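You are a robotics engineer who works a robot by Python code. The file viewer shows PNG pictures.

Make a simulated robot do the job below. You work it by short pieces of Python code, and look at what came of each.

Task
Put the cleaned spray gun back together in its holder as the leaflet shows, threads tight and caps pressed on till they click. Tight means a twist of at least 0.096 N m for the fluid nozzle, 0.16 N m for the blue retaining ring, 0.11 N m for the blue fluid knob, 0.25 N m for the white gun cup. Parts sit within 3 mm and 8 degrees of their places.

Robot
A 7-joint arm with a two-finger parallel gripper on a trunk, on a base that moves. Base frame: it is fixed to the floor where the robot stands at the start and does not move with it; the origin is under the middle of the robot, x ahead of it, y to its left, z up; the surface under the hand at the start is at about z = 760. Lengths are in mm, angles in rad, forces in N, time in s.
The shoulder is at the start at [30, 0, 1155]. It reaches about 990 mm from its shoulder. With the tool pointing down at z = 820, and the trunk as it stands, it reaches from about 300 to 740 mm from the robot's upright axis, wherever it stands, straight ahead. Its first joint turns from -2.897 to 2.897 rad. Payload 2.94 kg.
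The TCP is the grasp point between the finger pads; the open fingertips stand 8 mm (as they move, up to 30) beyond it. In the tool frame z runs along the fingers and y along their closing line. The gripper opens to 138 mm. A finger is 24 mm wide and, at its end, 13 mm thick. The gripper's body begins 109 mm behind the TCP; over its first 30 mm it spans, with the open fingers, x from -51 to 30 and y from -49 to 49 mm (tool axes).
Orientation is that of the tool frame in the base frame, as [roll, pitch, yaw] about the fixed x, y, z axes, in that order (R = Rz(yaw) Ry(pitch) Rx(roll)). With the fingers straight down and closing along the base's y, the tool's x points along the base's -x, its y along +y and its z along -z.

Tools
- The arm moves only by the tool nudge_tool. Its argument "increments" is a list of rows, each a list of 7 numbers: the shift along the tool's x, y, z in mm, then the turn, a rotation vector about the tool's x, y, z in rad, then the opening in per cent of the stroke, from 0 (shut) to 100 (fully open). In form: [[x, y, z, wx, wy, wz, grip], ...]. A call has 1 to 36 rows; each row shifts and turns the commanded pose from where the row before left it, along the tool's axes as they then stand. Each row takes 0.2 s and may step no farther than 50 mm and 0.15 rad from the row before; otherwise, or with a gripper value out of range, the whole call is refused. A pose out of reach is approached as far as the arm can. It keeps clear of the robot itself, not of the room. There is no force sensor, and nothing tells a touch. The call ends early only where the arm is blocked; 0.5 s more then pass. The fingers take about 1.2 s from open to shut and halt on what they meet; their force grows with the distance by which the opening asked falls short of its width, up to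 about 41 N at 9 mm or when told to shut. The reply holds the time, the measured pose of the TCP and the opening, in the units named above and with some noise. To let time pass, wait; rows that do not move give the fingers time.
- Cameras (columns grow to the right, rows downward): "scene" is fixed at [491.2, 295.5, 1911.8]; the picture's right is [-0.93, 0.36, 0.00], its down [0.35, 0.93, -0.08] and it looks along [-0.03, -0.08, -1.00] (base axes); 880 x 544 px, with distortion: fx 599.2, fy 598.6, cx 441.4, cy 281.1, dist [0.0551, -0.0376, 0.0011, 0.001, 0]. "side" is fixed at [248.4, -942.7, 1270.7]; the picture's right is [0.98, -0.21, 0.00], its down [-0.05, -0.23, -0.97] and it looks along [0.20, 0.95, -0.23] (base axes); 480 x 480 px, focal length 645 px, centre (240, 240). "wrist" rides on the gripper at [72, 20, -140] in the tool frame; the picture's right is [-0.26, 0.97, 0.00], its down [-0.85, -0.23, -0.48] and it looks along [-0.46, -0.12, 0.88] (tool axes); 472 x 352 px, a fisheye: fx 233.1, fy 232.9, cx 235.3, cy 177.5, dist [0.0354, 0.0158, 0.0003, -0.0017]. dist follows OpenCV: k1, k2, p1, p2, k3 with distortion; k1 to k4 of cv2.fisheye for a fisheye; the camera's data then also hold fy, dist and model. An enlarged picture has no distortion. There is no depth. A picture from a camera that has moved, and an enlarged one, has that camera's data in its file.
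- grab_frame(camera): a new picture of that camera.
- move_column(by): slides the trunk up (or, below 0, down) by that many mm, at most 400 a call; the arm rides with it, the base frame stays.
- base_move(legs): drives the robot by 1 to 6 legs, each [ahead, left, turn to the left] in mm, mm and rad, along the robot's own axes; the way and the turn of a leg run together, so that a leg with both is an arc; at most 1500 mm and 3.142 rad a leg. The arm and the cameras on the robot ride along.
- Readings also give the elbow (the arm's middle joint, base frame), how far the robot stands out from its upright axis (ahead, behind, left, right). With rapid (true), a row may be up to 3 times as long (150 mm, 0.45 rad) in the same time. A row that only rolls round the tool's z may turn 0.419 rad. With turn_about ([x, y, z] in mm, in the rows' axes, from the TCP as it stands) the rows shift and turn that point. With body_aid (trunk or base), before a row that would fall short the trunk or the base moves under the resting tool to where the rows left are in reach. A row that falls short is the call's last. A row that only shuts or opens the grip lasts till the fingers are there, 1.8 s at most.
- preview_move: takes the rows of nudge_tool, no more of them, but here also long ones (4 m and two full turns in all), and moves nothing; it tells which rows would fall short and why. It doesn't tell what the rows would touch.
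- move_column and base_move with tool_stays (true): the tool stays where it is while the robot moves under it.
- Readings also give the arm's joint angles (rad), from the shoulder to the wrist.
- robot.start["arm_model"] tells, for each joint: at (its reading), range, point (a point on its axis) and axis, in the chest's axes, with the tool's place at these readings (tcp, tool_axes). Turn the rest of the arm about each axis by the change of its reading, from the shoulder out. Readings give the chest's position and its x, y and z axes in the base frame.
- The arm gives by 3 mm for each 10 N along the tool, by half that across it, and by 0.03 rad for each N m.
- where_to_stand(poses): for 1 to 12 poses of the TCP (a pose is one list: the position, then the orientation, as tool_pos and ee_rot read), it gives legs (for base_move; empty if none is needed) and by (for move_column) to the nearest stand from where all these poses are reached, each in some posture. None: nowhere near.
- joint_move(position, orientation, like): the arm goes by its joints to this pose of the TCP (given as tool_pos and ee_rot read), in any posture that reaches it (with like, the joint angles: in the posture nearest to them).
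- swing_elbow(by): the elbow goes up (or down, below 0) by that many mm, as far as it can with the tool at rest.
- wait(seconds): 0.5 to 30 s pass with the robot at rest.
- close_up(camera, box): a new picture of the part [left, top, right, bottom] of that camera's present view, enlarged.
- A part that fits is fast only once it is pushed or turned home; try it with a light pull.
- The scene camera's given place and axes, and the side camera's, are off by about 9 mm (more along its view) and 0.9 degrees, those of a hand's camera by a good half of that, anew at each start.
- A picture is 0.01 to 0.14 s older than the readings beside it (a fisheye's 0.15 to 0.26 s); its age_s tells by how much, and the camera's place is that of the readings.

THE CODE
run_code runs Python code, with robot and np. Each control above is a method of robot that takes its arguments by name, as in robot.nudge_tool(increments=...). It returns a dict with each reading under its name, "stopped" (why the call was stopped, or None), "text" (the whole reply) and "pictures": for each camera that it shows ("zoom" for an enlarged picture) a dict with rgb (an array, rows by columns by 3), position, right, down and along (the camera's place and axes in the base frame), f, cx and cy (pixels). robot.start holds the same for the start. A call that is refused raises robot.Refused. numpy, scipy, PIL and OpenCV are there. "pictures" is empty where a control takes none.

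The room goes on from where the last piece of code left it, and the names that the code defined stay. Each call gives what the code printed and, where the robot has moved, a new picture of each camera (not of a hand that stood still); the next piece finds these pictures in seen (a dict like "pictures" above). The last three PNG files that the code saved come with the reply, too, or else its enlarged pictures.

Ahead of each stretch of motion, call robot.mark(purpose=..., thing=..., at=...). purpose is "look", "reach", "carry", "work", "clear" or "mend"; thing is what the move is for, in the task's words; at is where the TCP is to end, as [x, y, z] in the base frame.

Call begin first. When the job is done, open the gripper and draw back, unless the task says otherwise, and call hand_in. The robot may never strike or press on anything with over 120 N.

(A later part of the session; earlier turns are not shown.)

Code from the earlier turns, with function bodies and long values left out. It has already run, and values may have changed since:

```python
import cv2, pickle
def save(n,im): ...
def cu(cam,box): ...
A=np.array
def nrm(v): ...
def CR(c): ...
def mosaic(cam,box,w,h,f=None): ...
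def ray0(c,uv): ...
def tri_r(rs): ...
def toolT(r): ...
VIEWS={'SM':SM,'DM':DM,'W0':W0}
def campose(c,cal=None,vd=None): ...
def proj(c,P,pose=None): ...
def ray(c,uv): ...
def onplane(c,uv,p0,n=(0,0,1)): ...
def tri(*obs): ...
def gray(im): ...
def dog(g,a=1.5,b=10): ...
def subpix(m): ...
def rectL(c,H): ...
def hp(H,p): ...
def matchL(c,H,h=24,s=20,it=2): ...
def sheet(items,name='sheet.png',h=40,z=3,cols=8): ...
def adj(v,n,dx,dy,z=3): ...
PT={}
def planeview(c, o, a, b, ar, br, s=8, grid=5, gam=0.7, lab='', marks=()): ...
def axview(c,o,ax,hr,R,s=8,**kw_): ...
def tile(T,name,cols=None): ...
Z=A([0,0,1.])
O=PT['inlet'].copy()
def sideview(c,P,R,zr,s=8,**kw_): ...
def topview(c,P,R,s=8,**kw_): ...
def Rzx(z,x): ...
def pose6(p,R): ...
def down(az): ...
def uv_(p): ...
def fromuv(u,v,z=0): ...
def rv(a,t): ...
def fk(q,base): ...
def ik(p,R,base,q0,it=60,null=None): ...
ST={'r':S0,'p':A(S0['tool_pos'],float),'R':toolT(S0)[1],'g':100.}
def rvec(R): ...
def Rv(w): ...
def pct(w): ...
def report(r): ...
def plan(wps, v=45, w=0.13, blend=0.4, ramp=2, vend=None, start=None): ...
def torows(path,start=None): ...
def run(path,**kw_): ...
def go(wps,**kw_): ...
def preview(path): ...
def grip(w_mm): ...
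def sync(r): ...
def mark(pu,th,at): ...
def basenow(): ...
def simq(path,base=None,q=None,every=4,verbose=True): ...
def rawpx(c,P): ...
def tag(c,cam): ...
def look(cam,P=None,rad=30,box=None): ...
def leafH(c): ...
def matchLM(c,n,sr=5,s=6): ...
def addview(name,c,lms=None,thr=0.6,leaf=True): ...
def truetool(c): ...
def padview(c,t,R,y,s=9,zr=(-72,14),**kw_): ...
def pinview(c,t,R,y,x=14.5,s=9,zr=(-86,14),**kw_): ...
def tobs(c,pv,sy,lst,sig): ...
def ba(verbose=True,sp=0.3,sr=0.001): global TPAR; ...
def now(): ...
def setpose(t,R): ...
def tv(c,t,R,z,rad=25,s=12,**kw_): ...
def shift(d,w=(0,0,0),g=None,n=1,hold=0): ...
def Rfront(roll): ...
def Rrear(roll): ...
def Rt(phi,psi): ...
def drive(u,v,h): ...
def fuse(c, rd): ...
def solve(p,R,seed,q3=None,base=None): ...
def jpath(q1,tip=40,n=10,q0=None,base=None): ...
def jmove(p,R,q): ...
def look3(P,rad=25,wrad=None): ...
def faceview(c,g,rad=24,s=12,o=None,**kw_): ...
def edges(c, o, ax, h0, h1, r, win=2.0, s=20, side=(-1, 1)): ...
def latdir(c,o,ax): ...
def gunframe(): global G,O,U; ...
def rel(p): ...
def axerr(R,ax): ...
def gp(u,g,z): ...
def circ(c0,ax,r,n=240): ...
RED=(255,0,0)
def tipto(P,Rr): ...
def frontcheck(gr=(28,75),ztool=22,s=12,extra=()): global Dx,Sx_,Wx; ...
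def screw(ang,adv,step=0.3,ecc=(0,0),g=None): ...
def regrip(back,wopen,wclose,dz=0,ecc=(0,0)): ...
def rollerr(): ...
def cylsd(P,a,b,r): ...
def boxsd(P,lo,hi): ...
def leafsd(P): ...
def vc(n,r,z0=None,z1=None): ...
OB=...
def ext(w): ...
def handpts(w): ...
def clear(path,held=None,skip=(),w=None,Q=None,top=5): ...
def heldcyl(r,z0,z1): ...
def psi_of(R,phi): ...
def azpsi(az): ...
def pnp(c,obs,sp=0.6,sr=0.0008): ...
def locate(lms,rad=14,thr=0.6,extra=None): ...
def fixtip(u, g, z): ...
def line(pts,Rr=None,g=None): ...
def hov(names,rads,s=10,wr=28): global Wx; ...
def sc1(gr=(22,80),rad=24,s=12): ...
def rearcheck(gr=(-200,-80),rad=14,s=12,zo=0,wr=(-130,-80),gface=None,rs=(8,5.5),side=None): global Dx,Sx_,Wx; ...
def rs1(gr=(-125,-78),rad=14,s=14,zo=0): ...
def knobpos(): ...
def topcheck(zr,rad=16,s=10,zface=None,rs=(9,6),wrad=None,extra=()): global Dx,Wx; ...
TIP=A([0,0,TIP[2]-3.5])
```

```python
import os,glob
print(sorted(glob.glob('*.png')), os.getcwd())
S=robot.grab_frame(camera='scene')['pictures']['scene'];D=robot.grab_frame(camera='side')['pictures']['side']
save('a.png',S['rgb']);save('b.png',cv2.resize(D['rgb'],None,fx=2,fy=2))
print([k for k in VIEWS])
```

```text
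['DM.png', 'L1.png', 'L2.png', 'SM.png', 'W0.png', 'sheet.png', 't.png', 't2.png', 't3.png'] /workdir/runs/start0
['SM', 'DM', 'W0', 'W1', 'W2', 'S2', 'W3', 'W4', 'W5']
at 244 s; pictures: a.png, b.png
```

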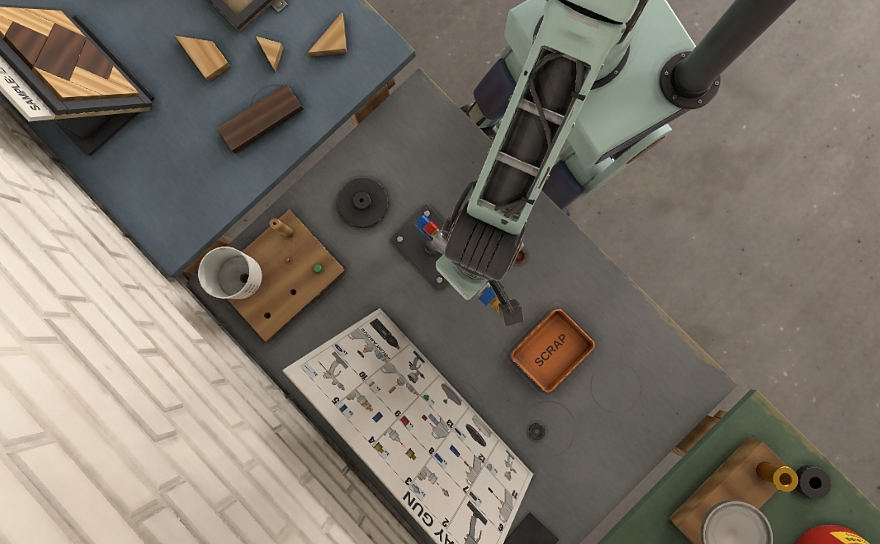

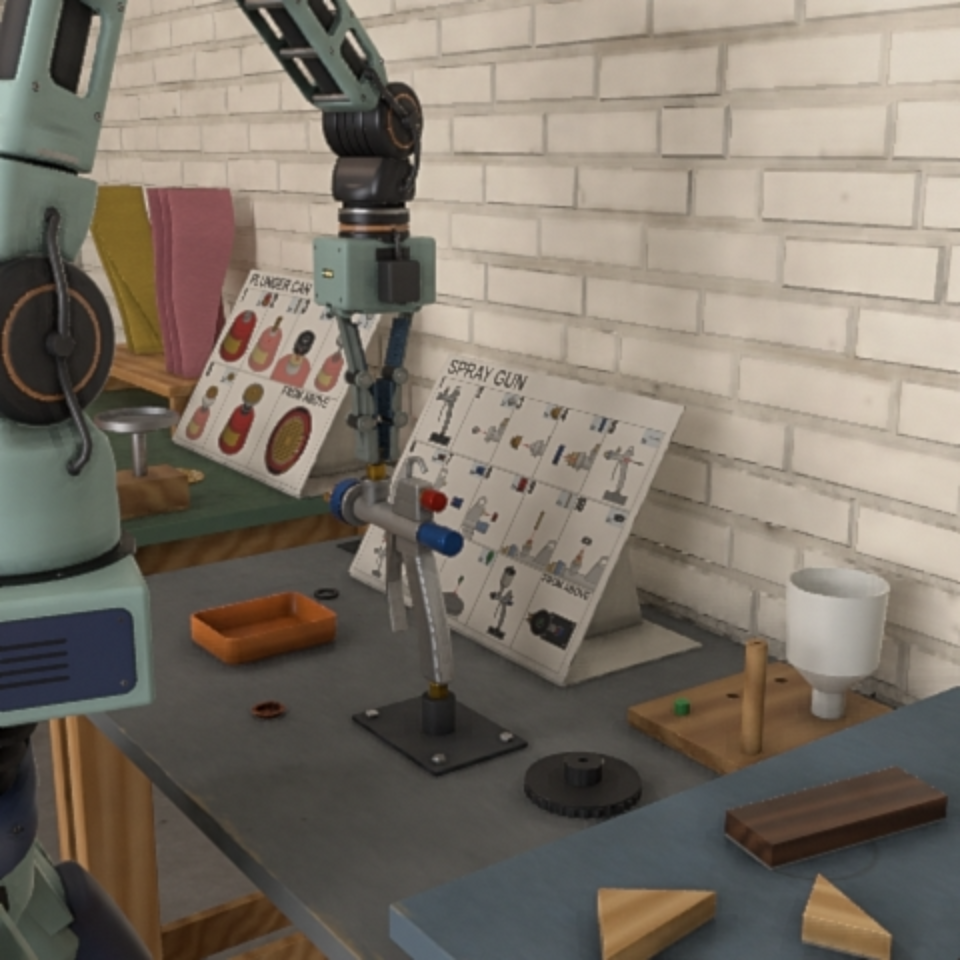

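View /workdir/runs/start0/sheet.png

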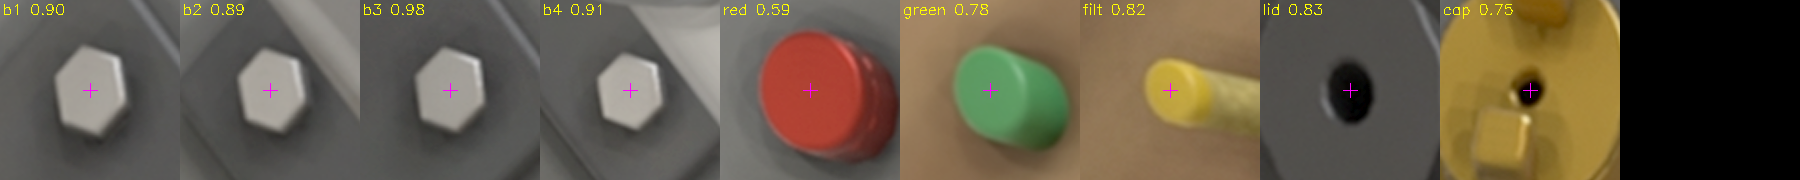

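View /workdir/runs/start0/L1.png

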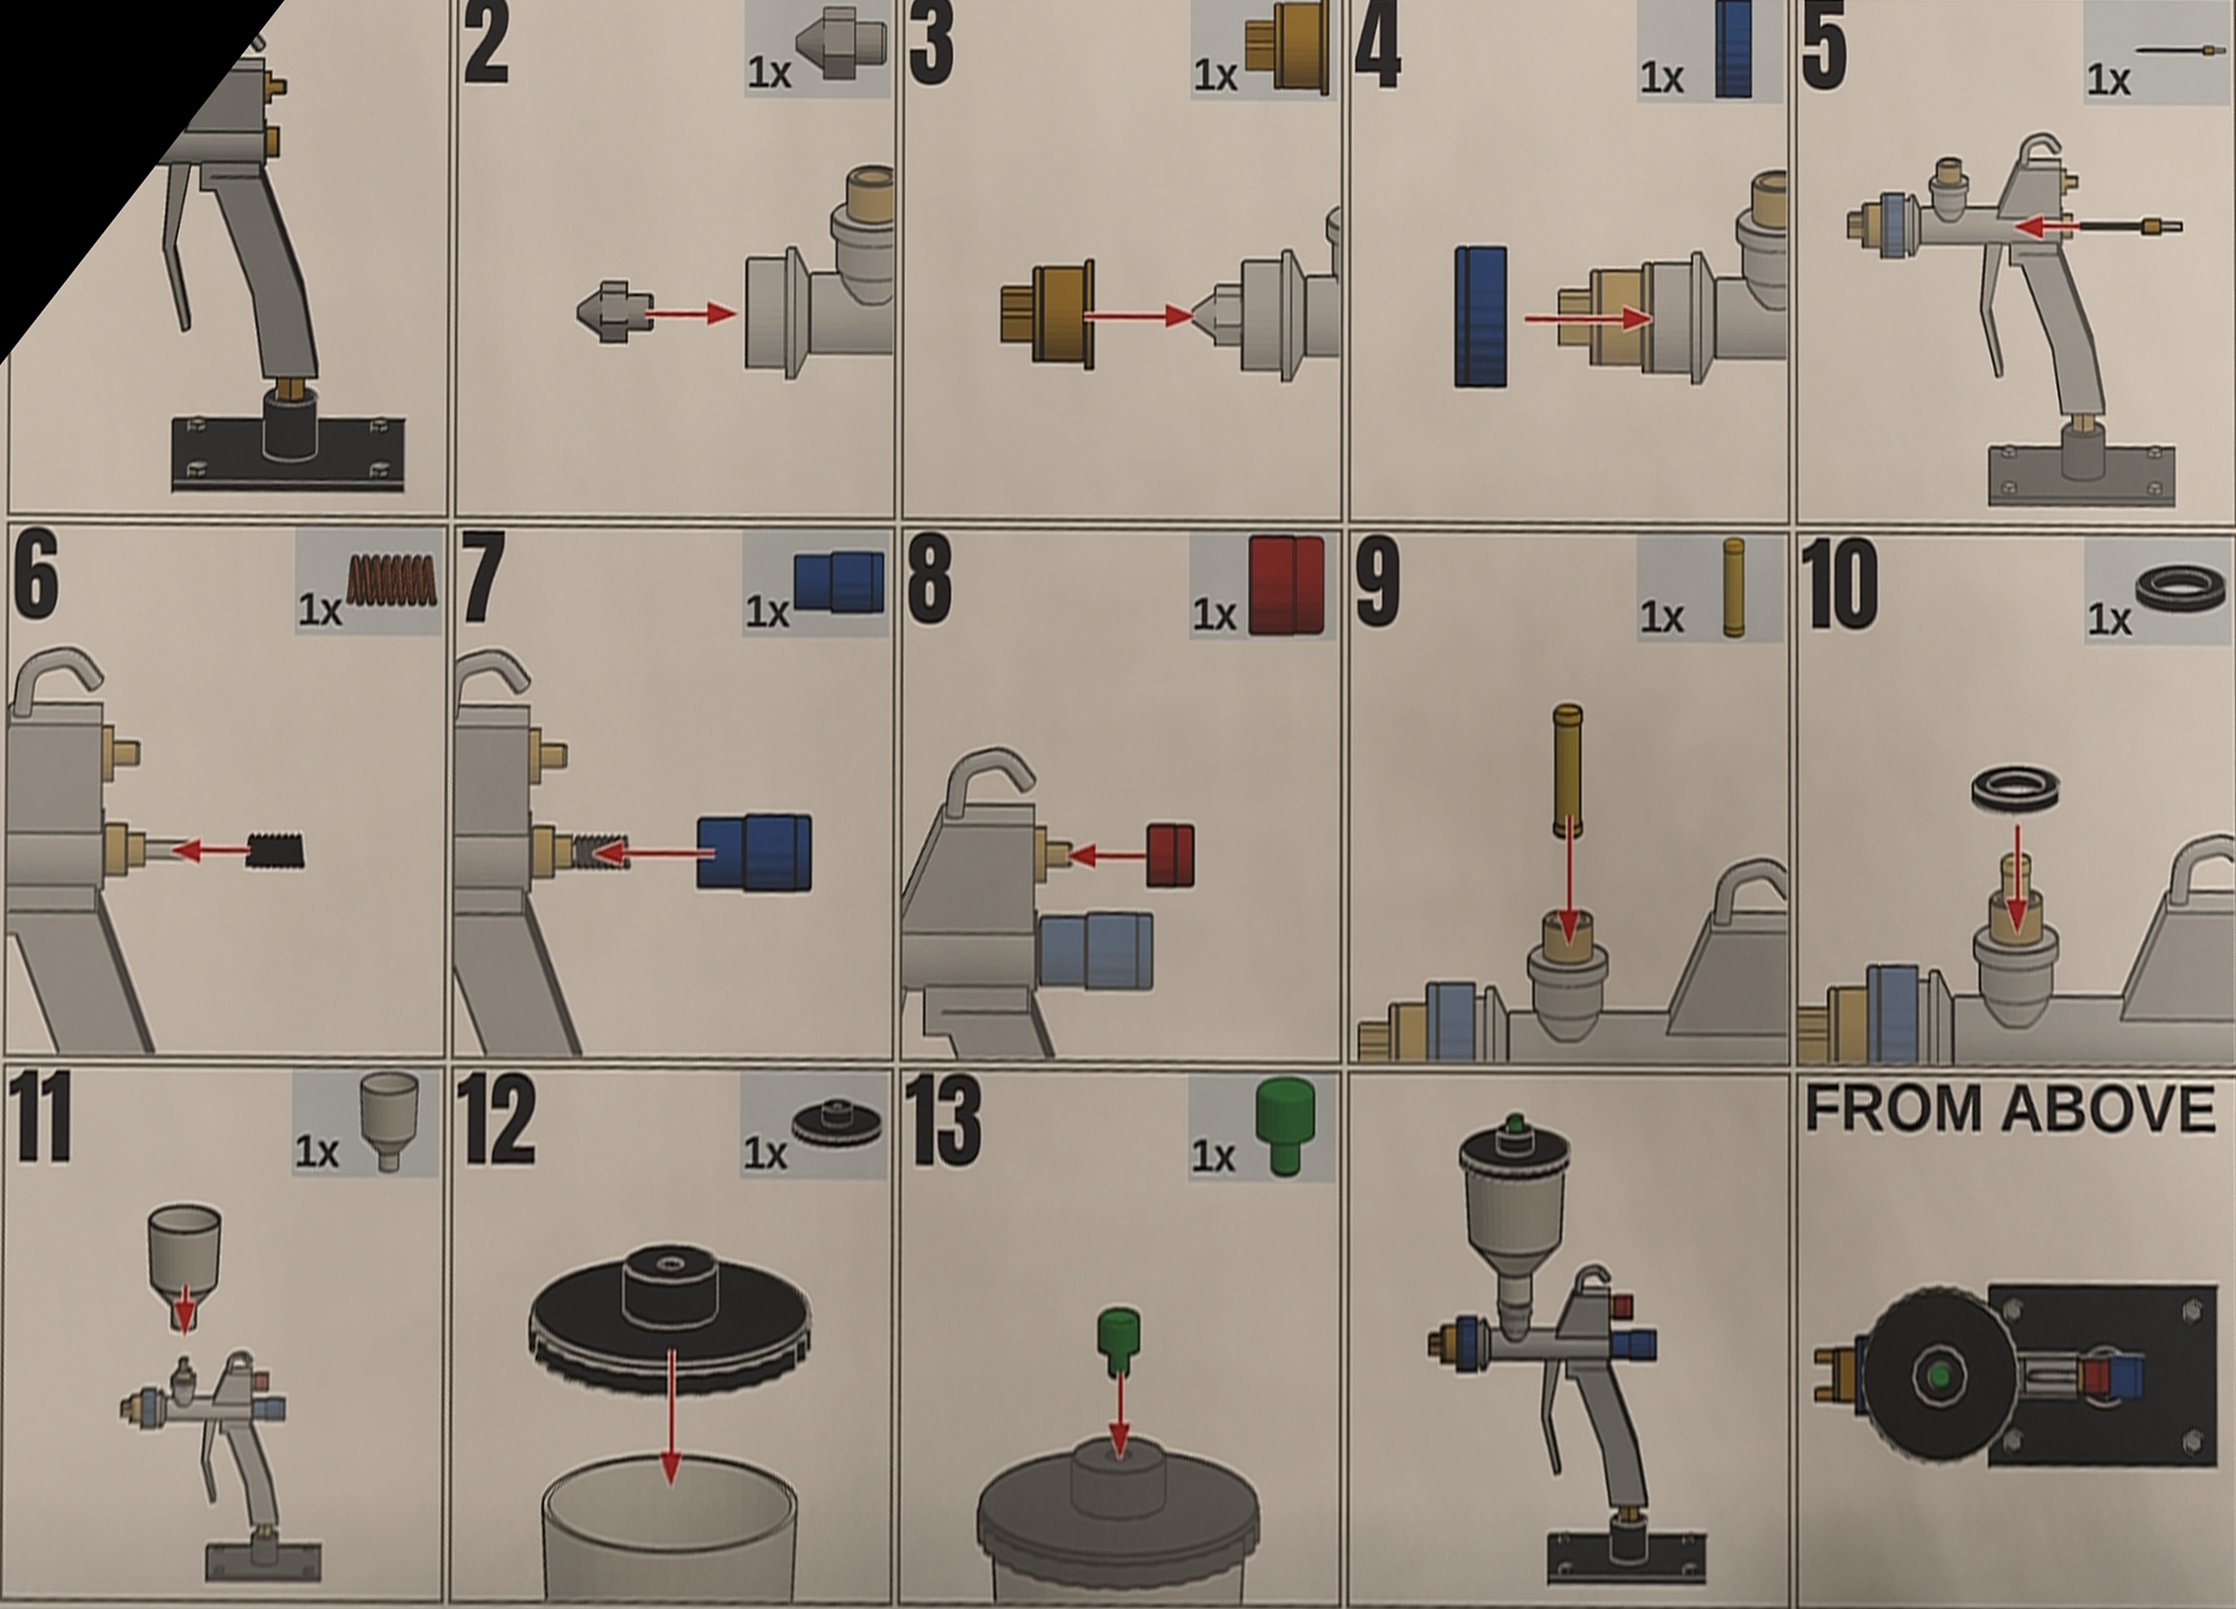

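View /workdir/runs/start0/L2.png

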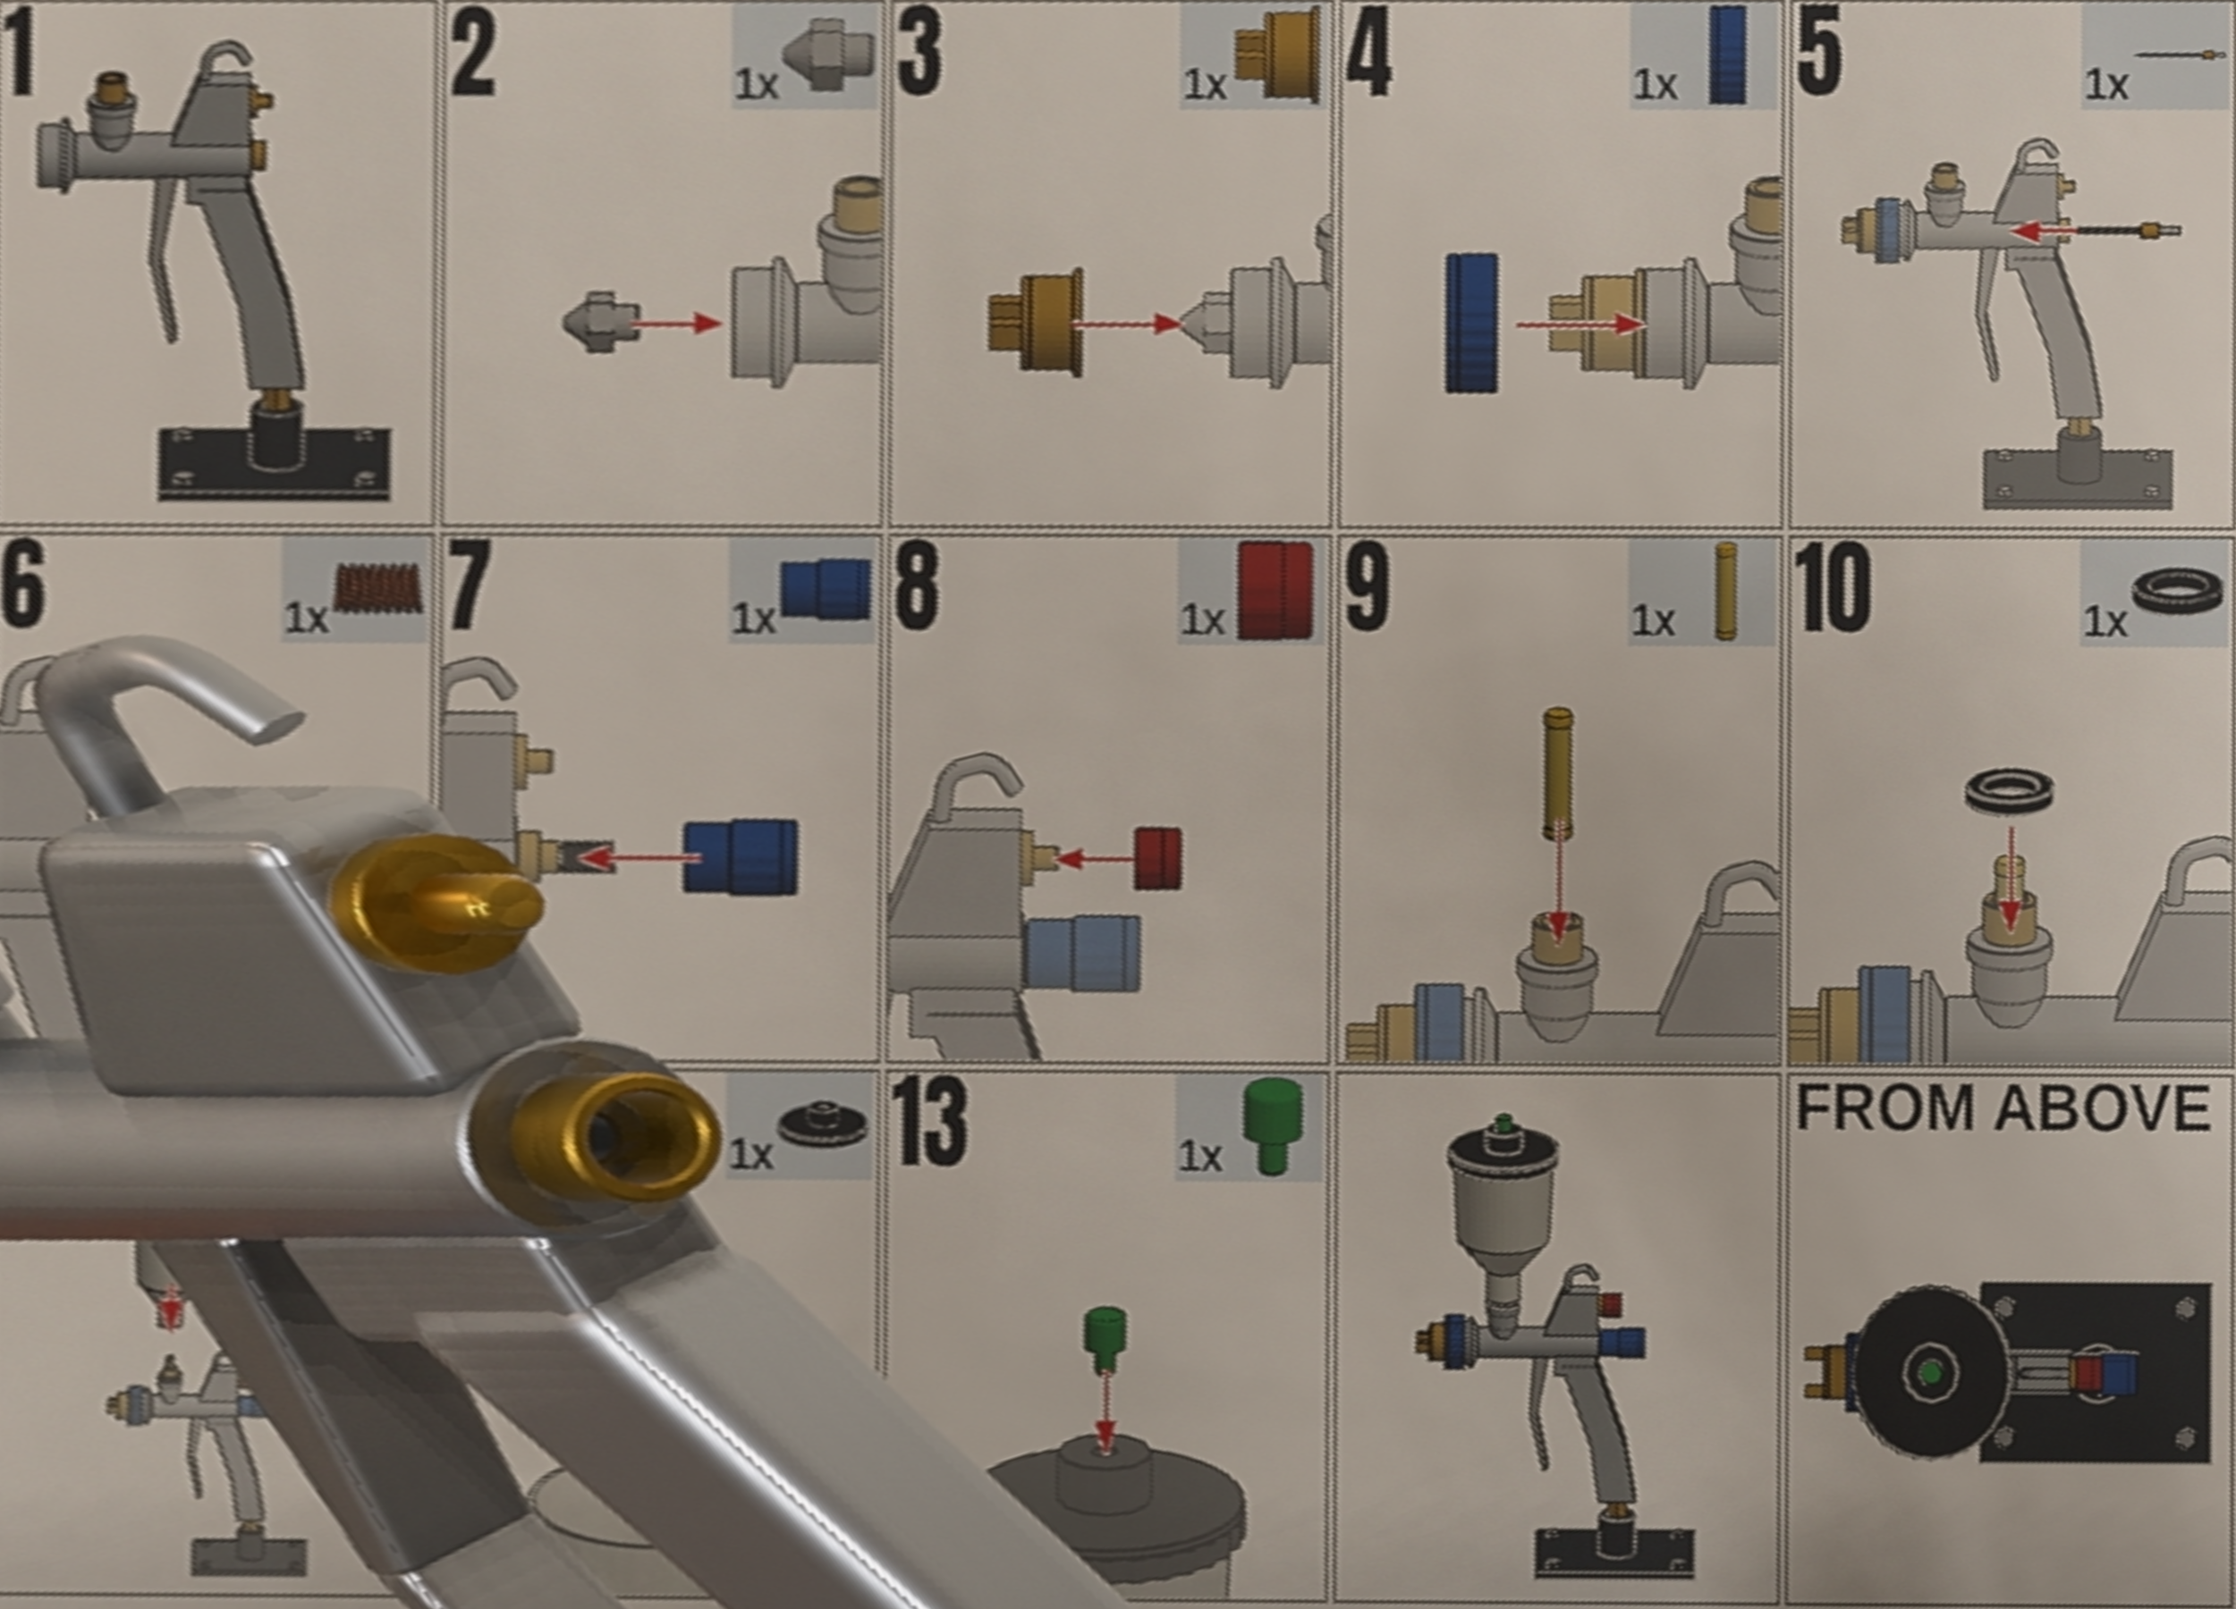

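```python
def sidez(zr,rad=16,s=12,lab=''):
    Dx=look('side',A([O+Z*zr[0],O+Z*zr[1]]),rad+4);bd=nrm(np.cross(O-campose(Dx)[0],Z))
    return planeview(Dx,O,bd,-Z,(-rad,rad),(-zr[1],-zr[0]),s,lab=lab)
a0=sidez((35,70),lab='before',s=16)
mark('work','yellow filter',tipto(gp(-0.3,0,16.1),ST['R']))
line([(-0.3,0,16.7),(-0.3,0,16.1),(-0.3,0,16.1)])
a1=sidez((35,70),lab='after',s=16)
tile([a0,a1],'t.png')
```

```text
t 244.4 uvz [ 463.6   32.2 1023.3] err(tool) [-0.26  1.22 -1.95] [ 3.6 -3.   1.3] w 10.2 q [-0.57  0.2   0.04  2.09 -0.01  0.86  1.95] chest z 1152.6
at 244 s; pictures: scene, wrist, side, t.png
```

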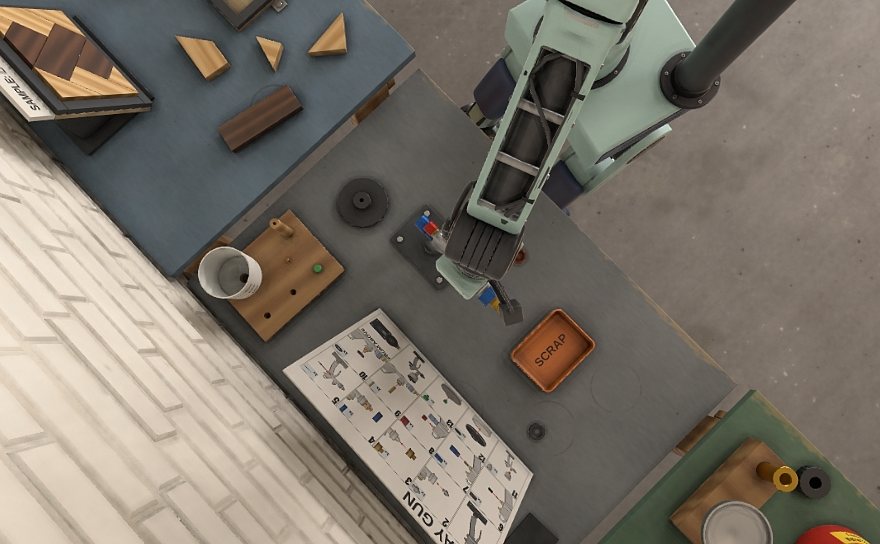

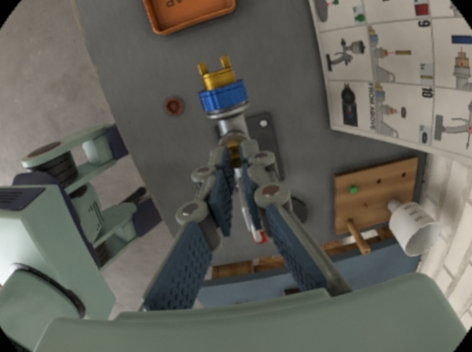

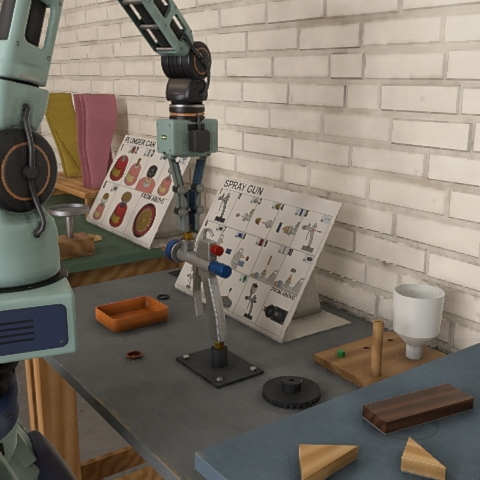

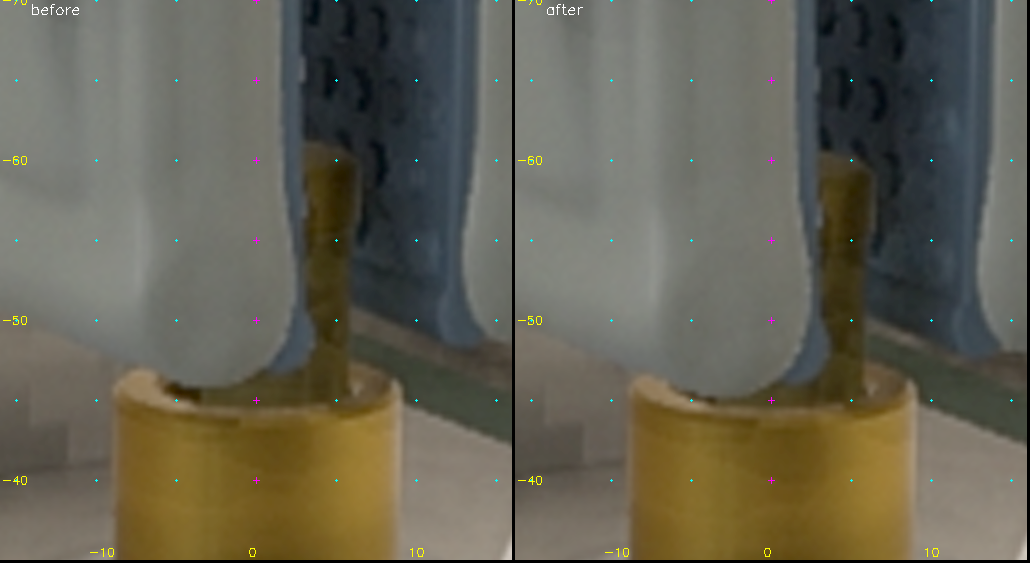

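```python
mark('clear','yellow filter',ST['p']+Z*0)
grip(24)
a2=sidez((30,70),lab='open',s=16,rad=20)
Wx=fuse(look('wrist',A([O+Z*45,O+Z*60]),20),toolT(ST['r']))
bw=nrm(np.cross(O-campose(Wx)[0],Z))
tile([a2,planeview(Wx,O,bw,-Z,(-16,16),(-70,-30),16,lab='wrist')],'t.png')
```

```text
t 245.0 uvz [ 463.6   32.2 1023.3] err(tool) [-0.26  1.22 -1.95] [ 3.6 -3.   1.3] w 23.9 q [-0.57  0.2   0.04  2.09 -0.01  0.86  1.95] chest z 1152.6
at 245 s; pictures: scene, wrist, side, t.png
```

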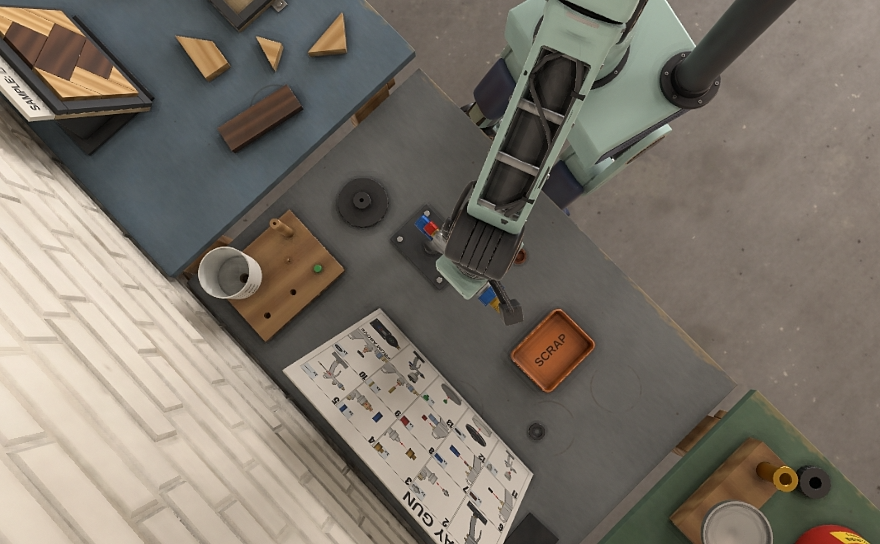

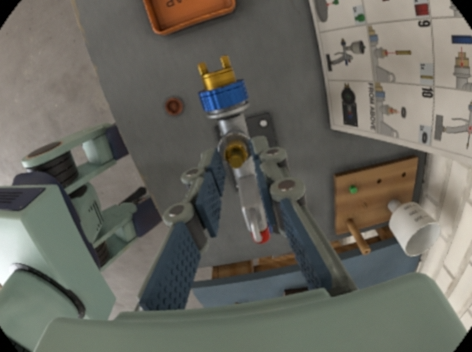

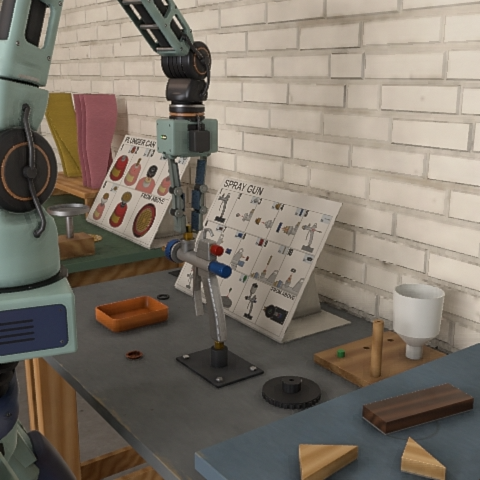

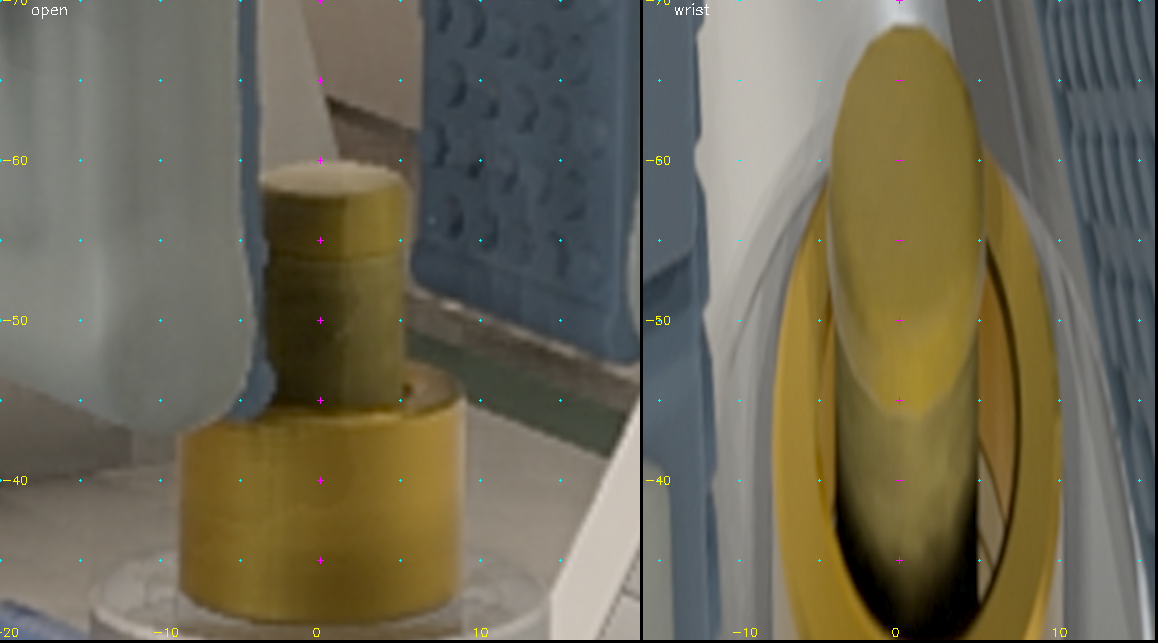

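```python
from PIL import Image
L=np.array(Image.open('L1.png').convert('RGB'));k=2500/2268
def cr(x0,y0,x1,y1,s=3): return cv2.resize(L[int(y0*k):int(y1*k),int(x0*k):int(x1*k)],None,fx=s,fy=s,interpolation=cv2.INTER_CUBIC)
tile([cr(1520,700,1660,1070,2.4),cr(1976,700,2116,1070,2.4),cr(1470,1120,1620,1400,3.1),cr(130,1200,260,1450,3.4)],'t.png')
Sg=look('scene',PT['gask'],25);Dg=look('side',PT['gask'],25)
tile([topview(Sg,PT['gask'],22,s=12,marks=[(circ(PT['gask'],Z,x),RED) for x in (14.8,9.5)]),sideview(Dg,PT['gask'],22,(-15,15),s=12,marks=[(circ(PT['gask'],Z,x),RED) for x in (14.8,9.5)])],'t2.png')
print(uv_(PT['gask']))
```

```text
[563.6 317.8 765. ]
at 245 s; pictures: t.png, t2.png
```

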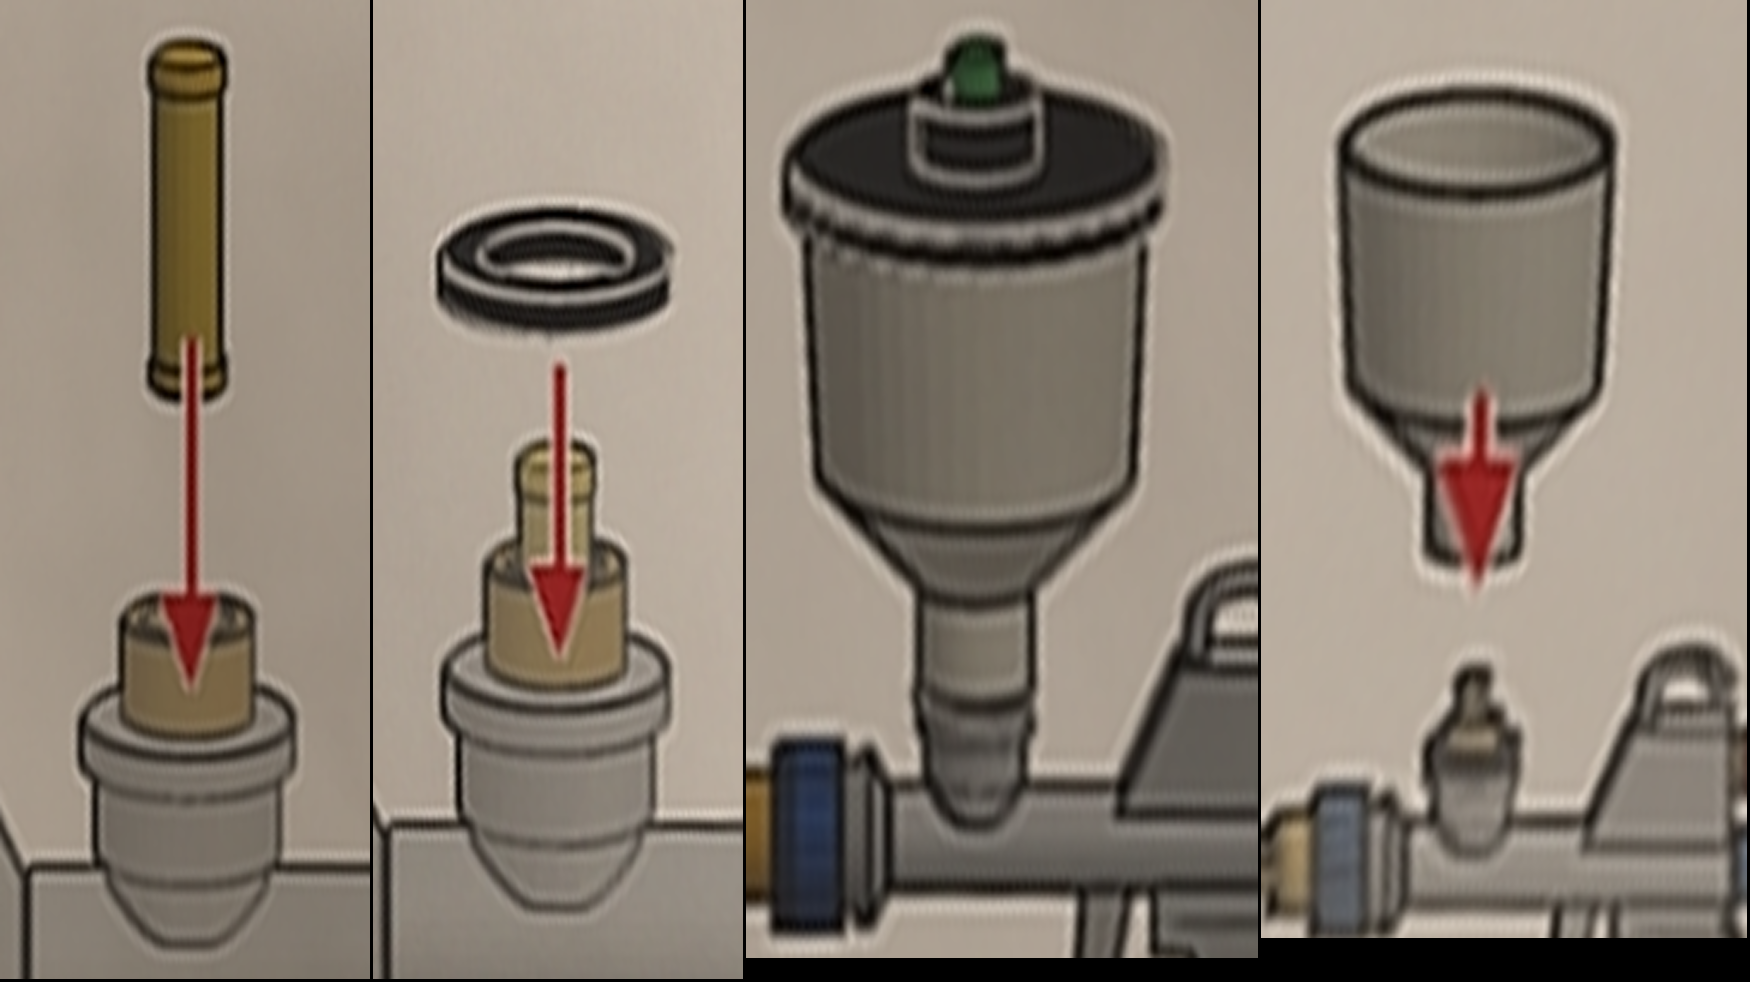

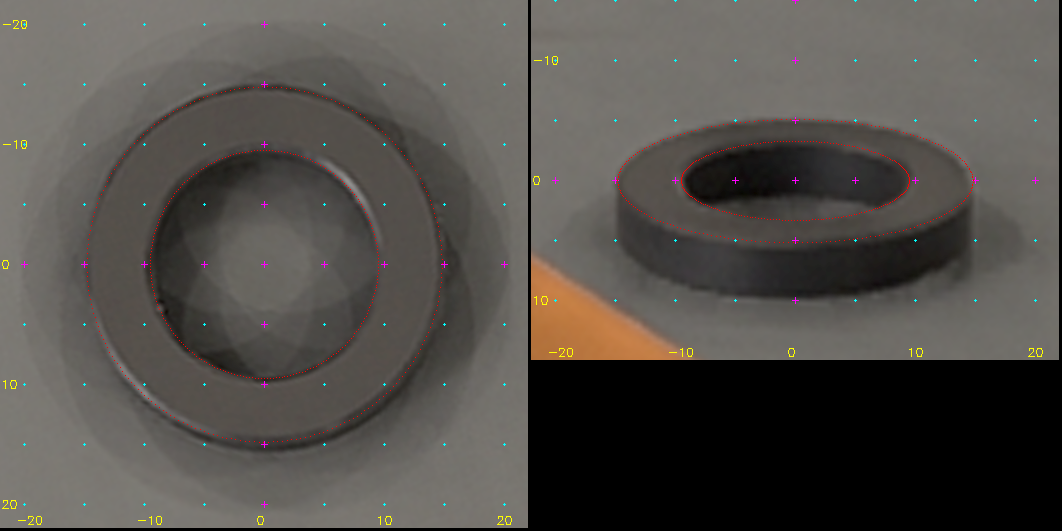

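```python
Rg=Rt(0,0)
pg=A([PT['gask'][0],PT['gask'][1],761.3+29.8])
wps=[(ST['p']+Z*30,Rg,pct(26),15),(gp(25,110,100),Rg,pct(42),45),(pg+Z*95,Rg,pct(42),45),(pg+Z*34,Rg,pct(42),30),(pg+Z*22,Rg,pct(42),7)]
path=plan(wps);Q=simq(path);clear(path,Q=Q,skip=('inlettop',));preview(path);
```

```text
0 [ 462.4   32.5 1026.3] [-0.57  0.19  0.04  2.09 -0.01  0.86  1.94] elbow [ 193.8  -71.8 1499.9] 
4 [ 482.1  116.8 1045.4] [-0.69  0.29  0.09  1.88 -0.03  0.97  2.13] elbow [ 220.   -44.2 1487.8] 
8 [533.9 249.3 948.3] [-0.85  0.71  0.11  1.5  -0.09  0.93  2.32] elbow [ 310.9   47.4 1402.4] 
12 [563.6 317.8 834.3] [-0.93  1.07  0.1   1.17 -0.11  0.91  2.37] elbow [ 353.8  107.8 1294.8] 
15 [563.6 317.8 813.1] [-0.93  1.11  0.09  1.15 -0.11  0.88  2.37] elbow [ 357.7  111.5 1281.7] 
clearance [((19.1, 0), 'inlet'), ((19.7, 15), 'gask'), ((22.7, 15), 'table'), ((25.1, 15), 'leaflet'), ((25.7, 0), 'head')] rows 16
16 rows; every row is in reach
at 245 s; pictures: scene, wrist, side
```

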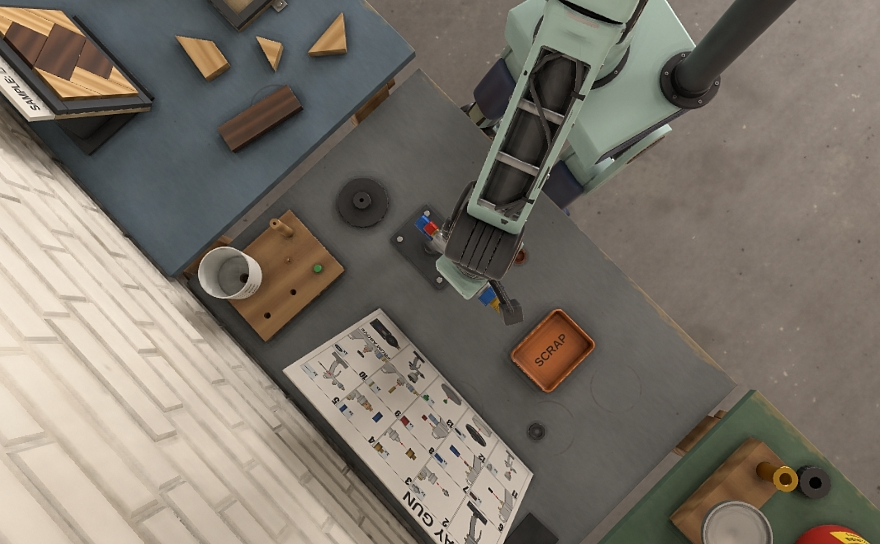

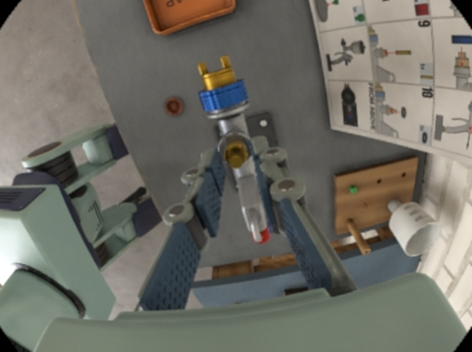

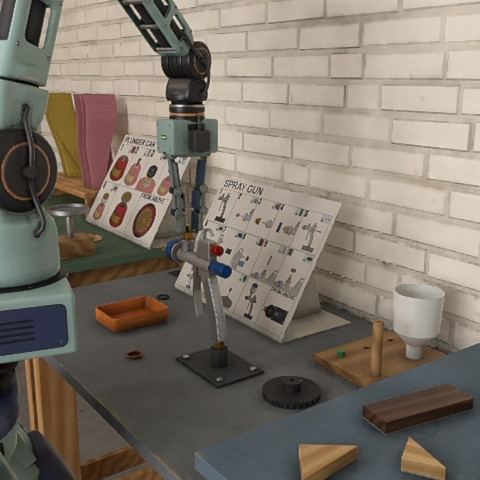

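```python
mark('reach','black gasket',pg)
run(path)
t,R=hov(['gask'],[(14.8,9.5)],s=12)
Dg=look('side',A([PT['gask'],PT['gask']+Z*30]),40)
tile([tv(Wx,t,R,t[2]-765,rad=32,s=10,marks=[(circ(t+R@A([0,0,t[2]-765]),Z,x),RED) for x in (14.8,9.5)]),sideview(Dg,PT['gask'],40,(-45,12),s=10)],'t2.png');print(uv_(t))
```

```text
t 248.7 uvz [563.6 318.1 812.7] err(tool) [ 0.22 -0.02  0.4 ] [ 3.6 -5.   1.3] w 41.5 q [-0.92  1.12  0.1   1.14 -0.12  0.89  2.37] chest z 1152.3 
fused-cmd [ 0.33 -0.61  0.52] [ 2.9 -4.8  1.3]
[563.  318.2 812.6]
at 249 s; pictures: scene, wrist, side, t.png, t2.png
```

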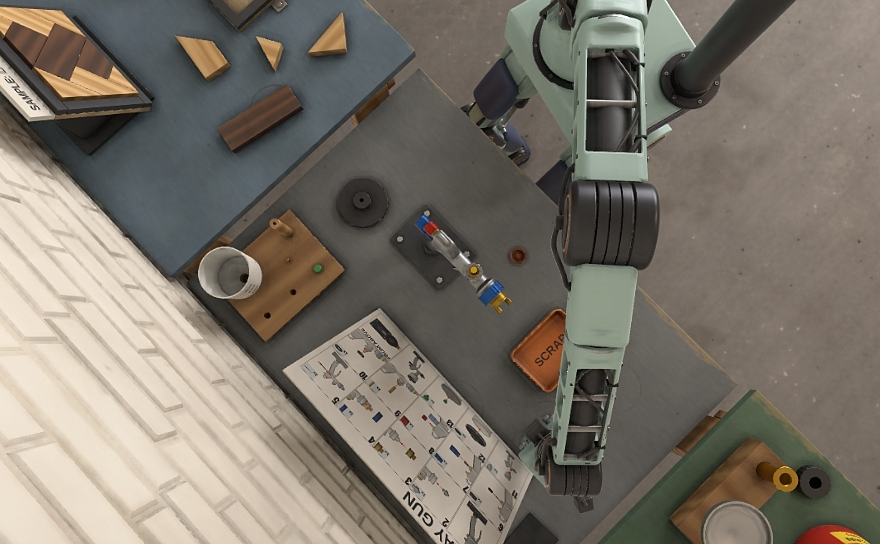

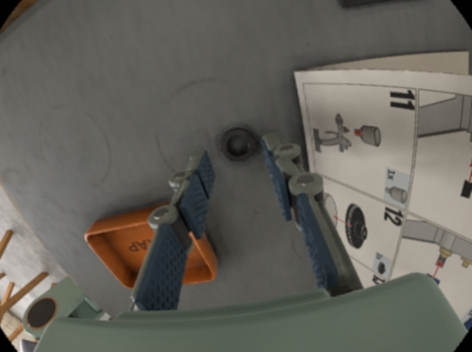

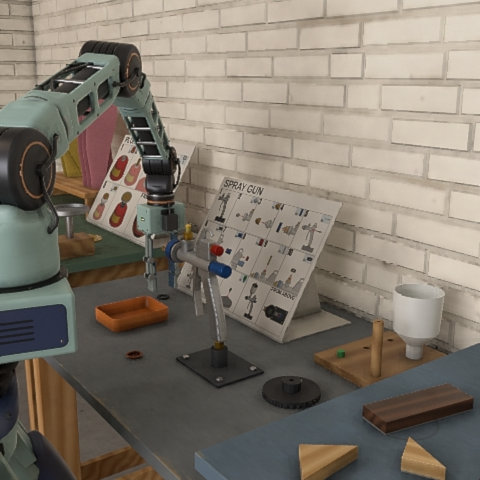

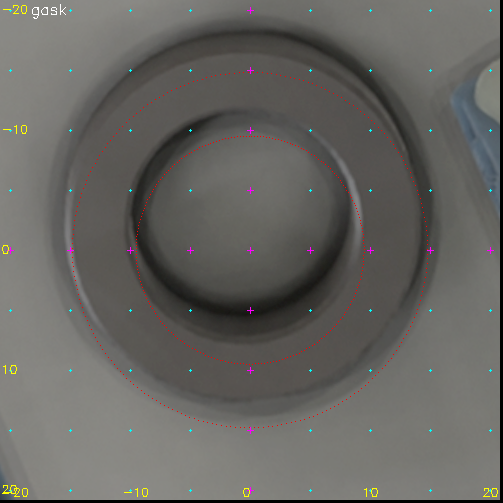

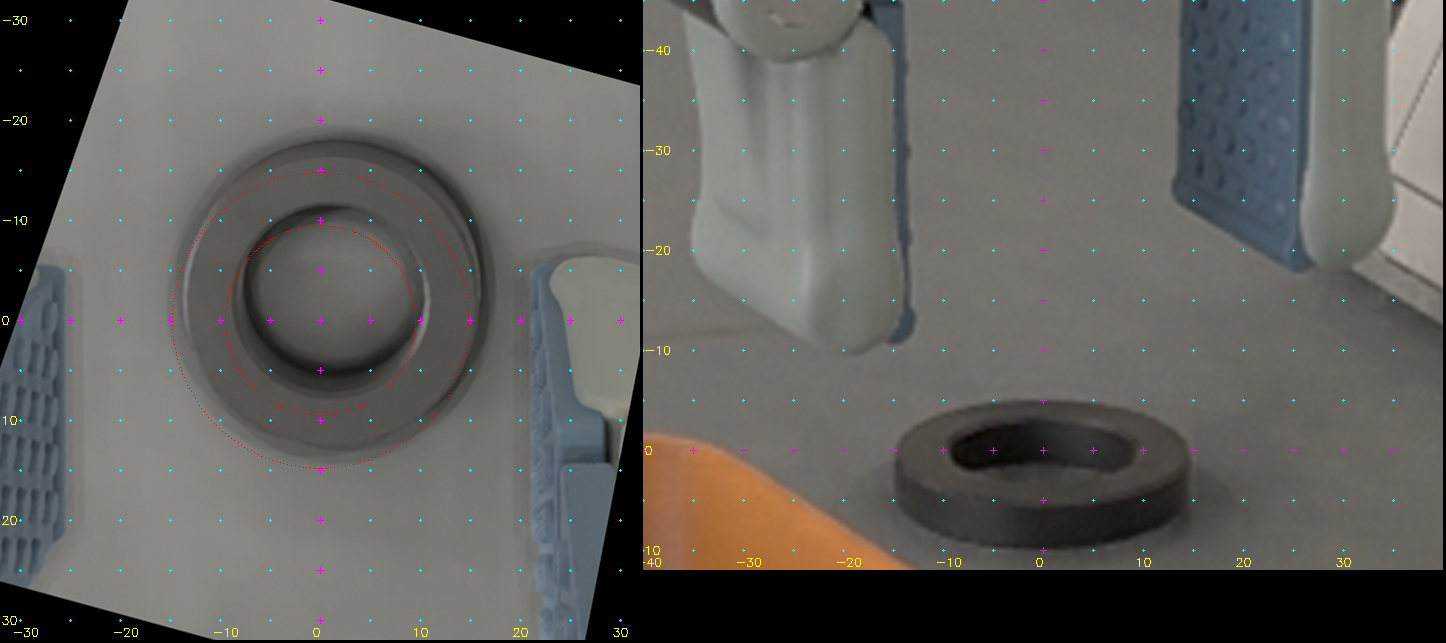

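```python
d=R@A([1.9,1.1,47.6]);d[2]=0
print(d)
p1=ST['p']+d
mark('reach','black gasket',p1-Z*21.3)
go([(p1-Z*9,None,pct(38),7),(p1-Z*21.3,None,pct(38),5)])
Wx=fuse(look('wrist',PT['gask'],34),toolT(ST['r']));t,R=Wx['tool']
Dg=look('side',A([PT['gask'],PT['gask']+Z*10]),40)
tile([tv(Wx,t,R,26.3,rad=28,s=10,marks=[(circ(t+R@A([0,0,26.3]),Z,x),RED) for x in (14.8,9.5)]),sideview(Dg,PT['gask'],40,(-25,18),s=12)],'t2.png');print(uv_(t))
```

```text
[0.226 1.917 0.   ]
t 250.3 uvz [564.5 317.9 791.2] err(tool) [-1.62 -0.08  0.6 ] [ 3.6 -5.   1.3] w 38.4 q [-0.93  1.16  0.09  1.12 -0.11  0.87  2.37] chest z 1152.3 
[564.4 318.1 791.2]
at 250 s; pictures: scene, wrist, side, t2.png
```

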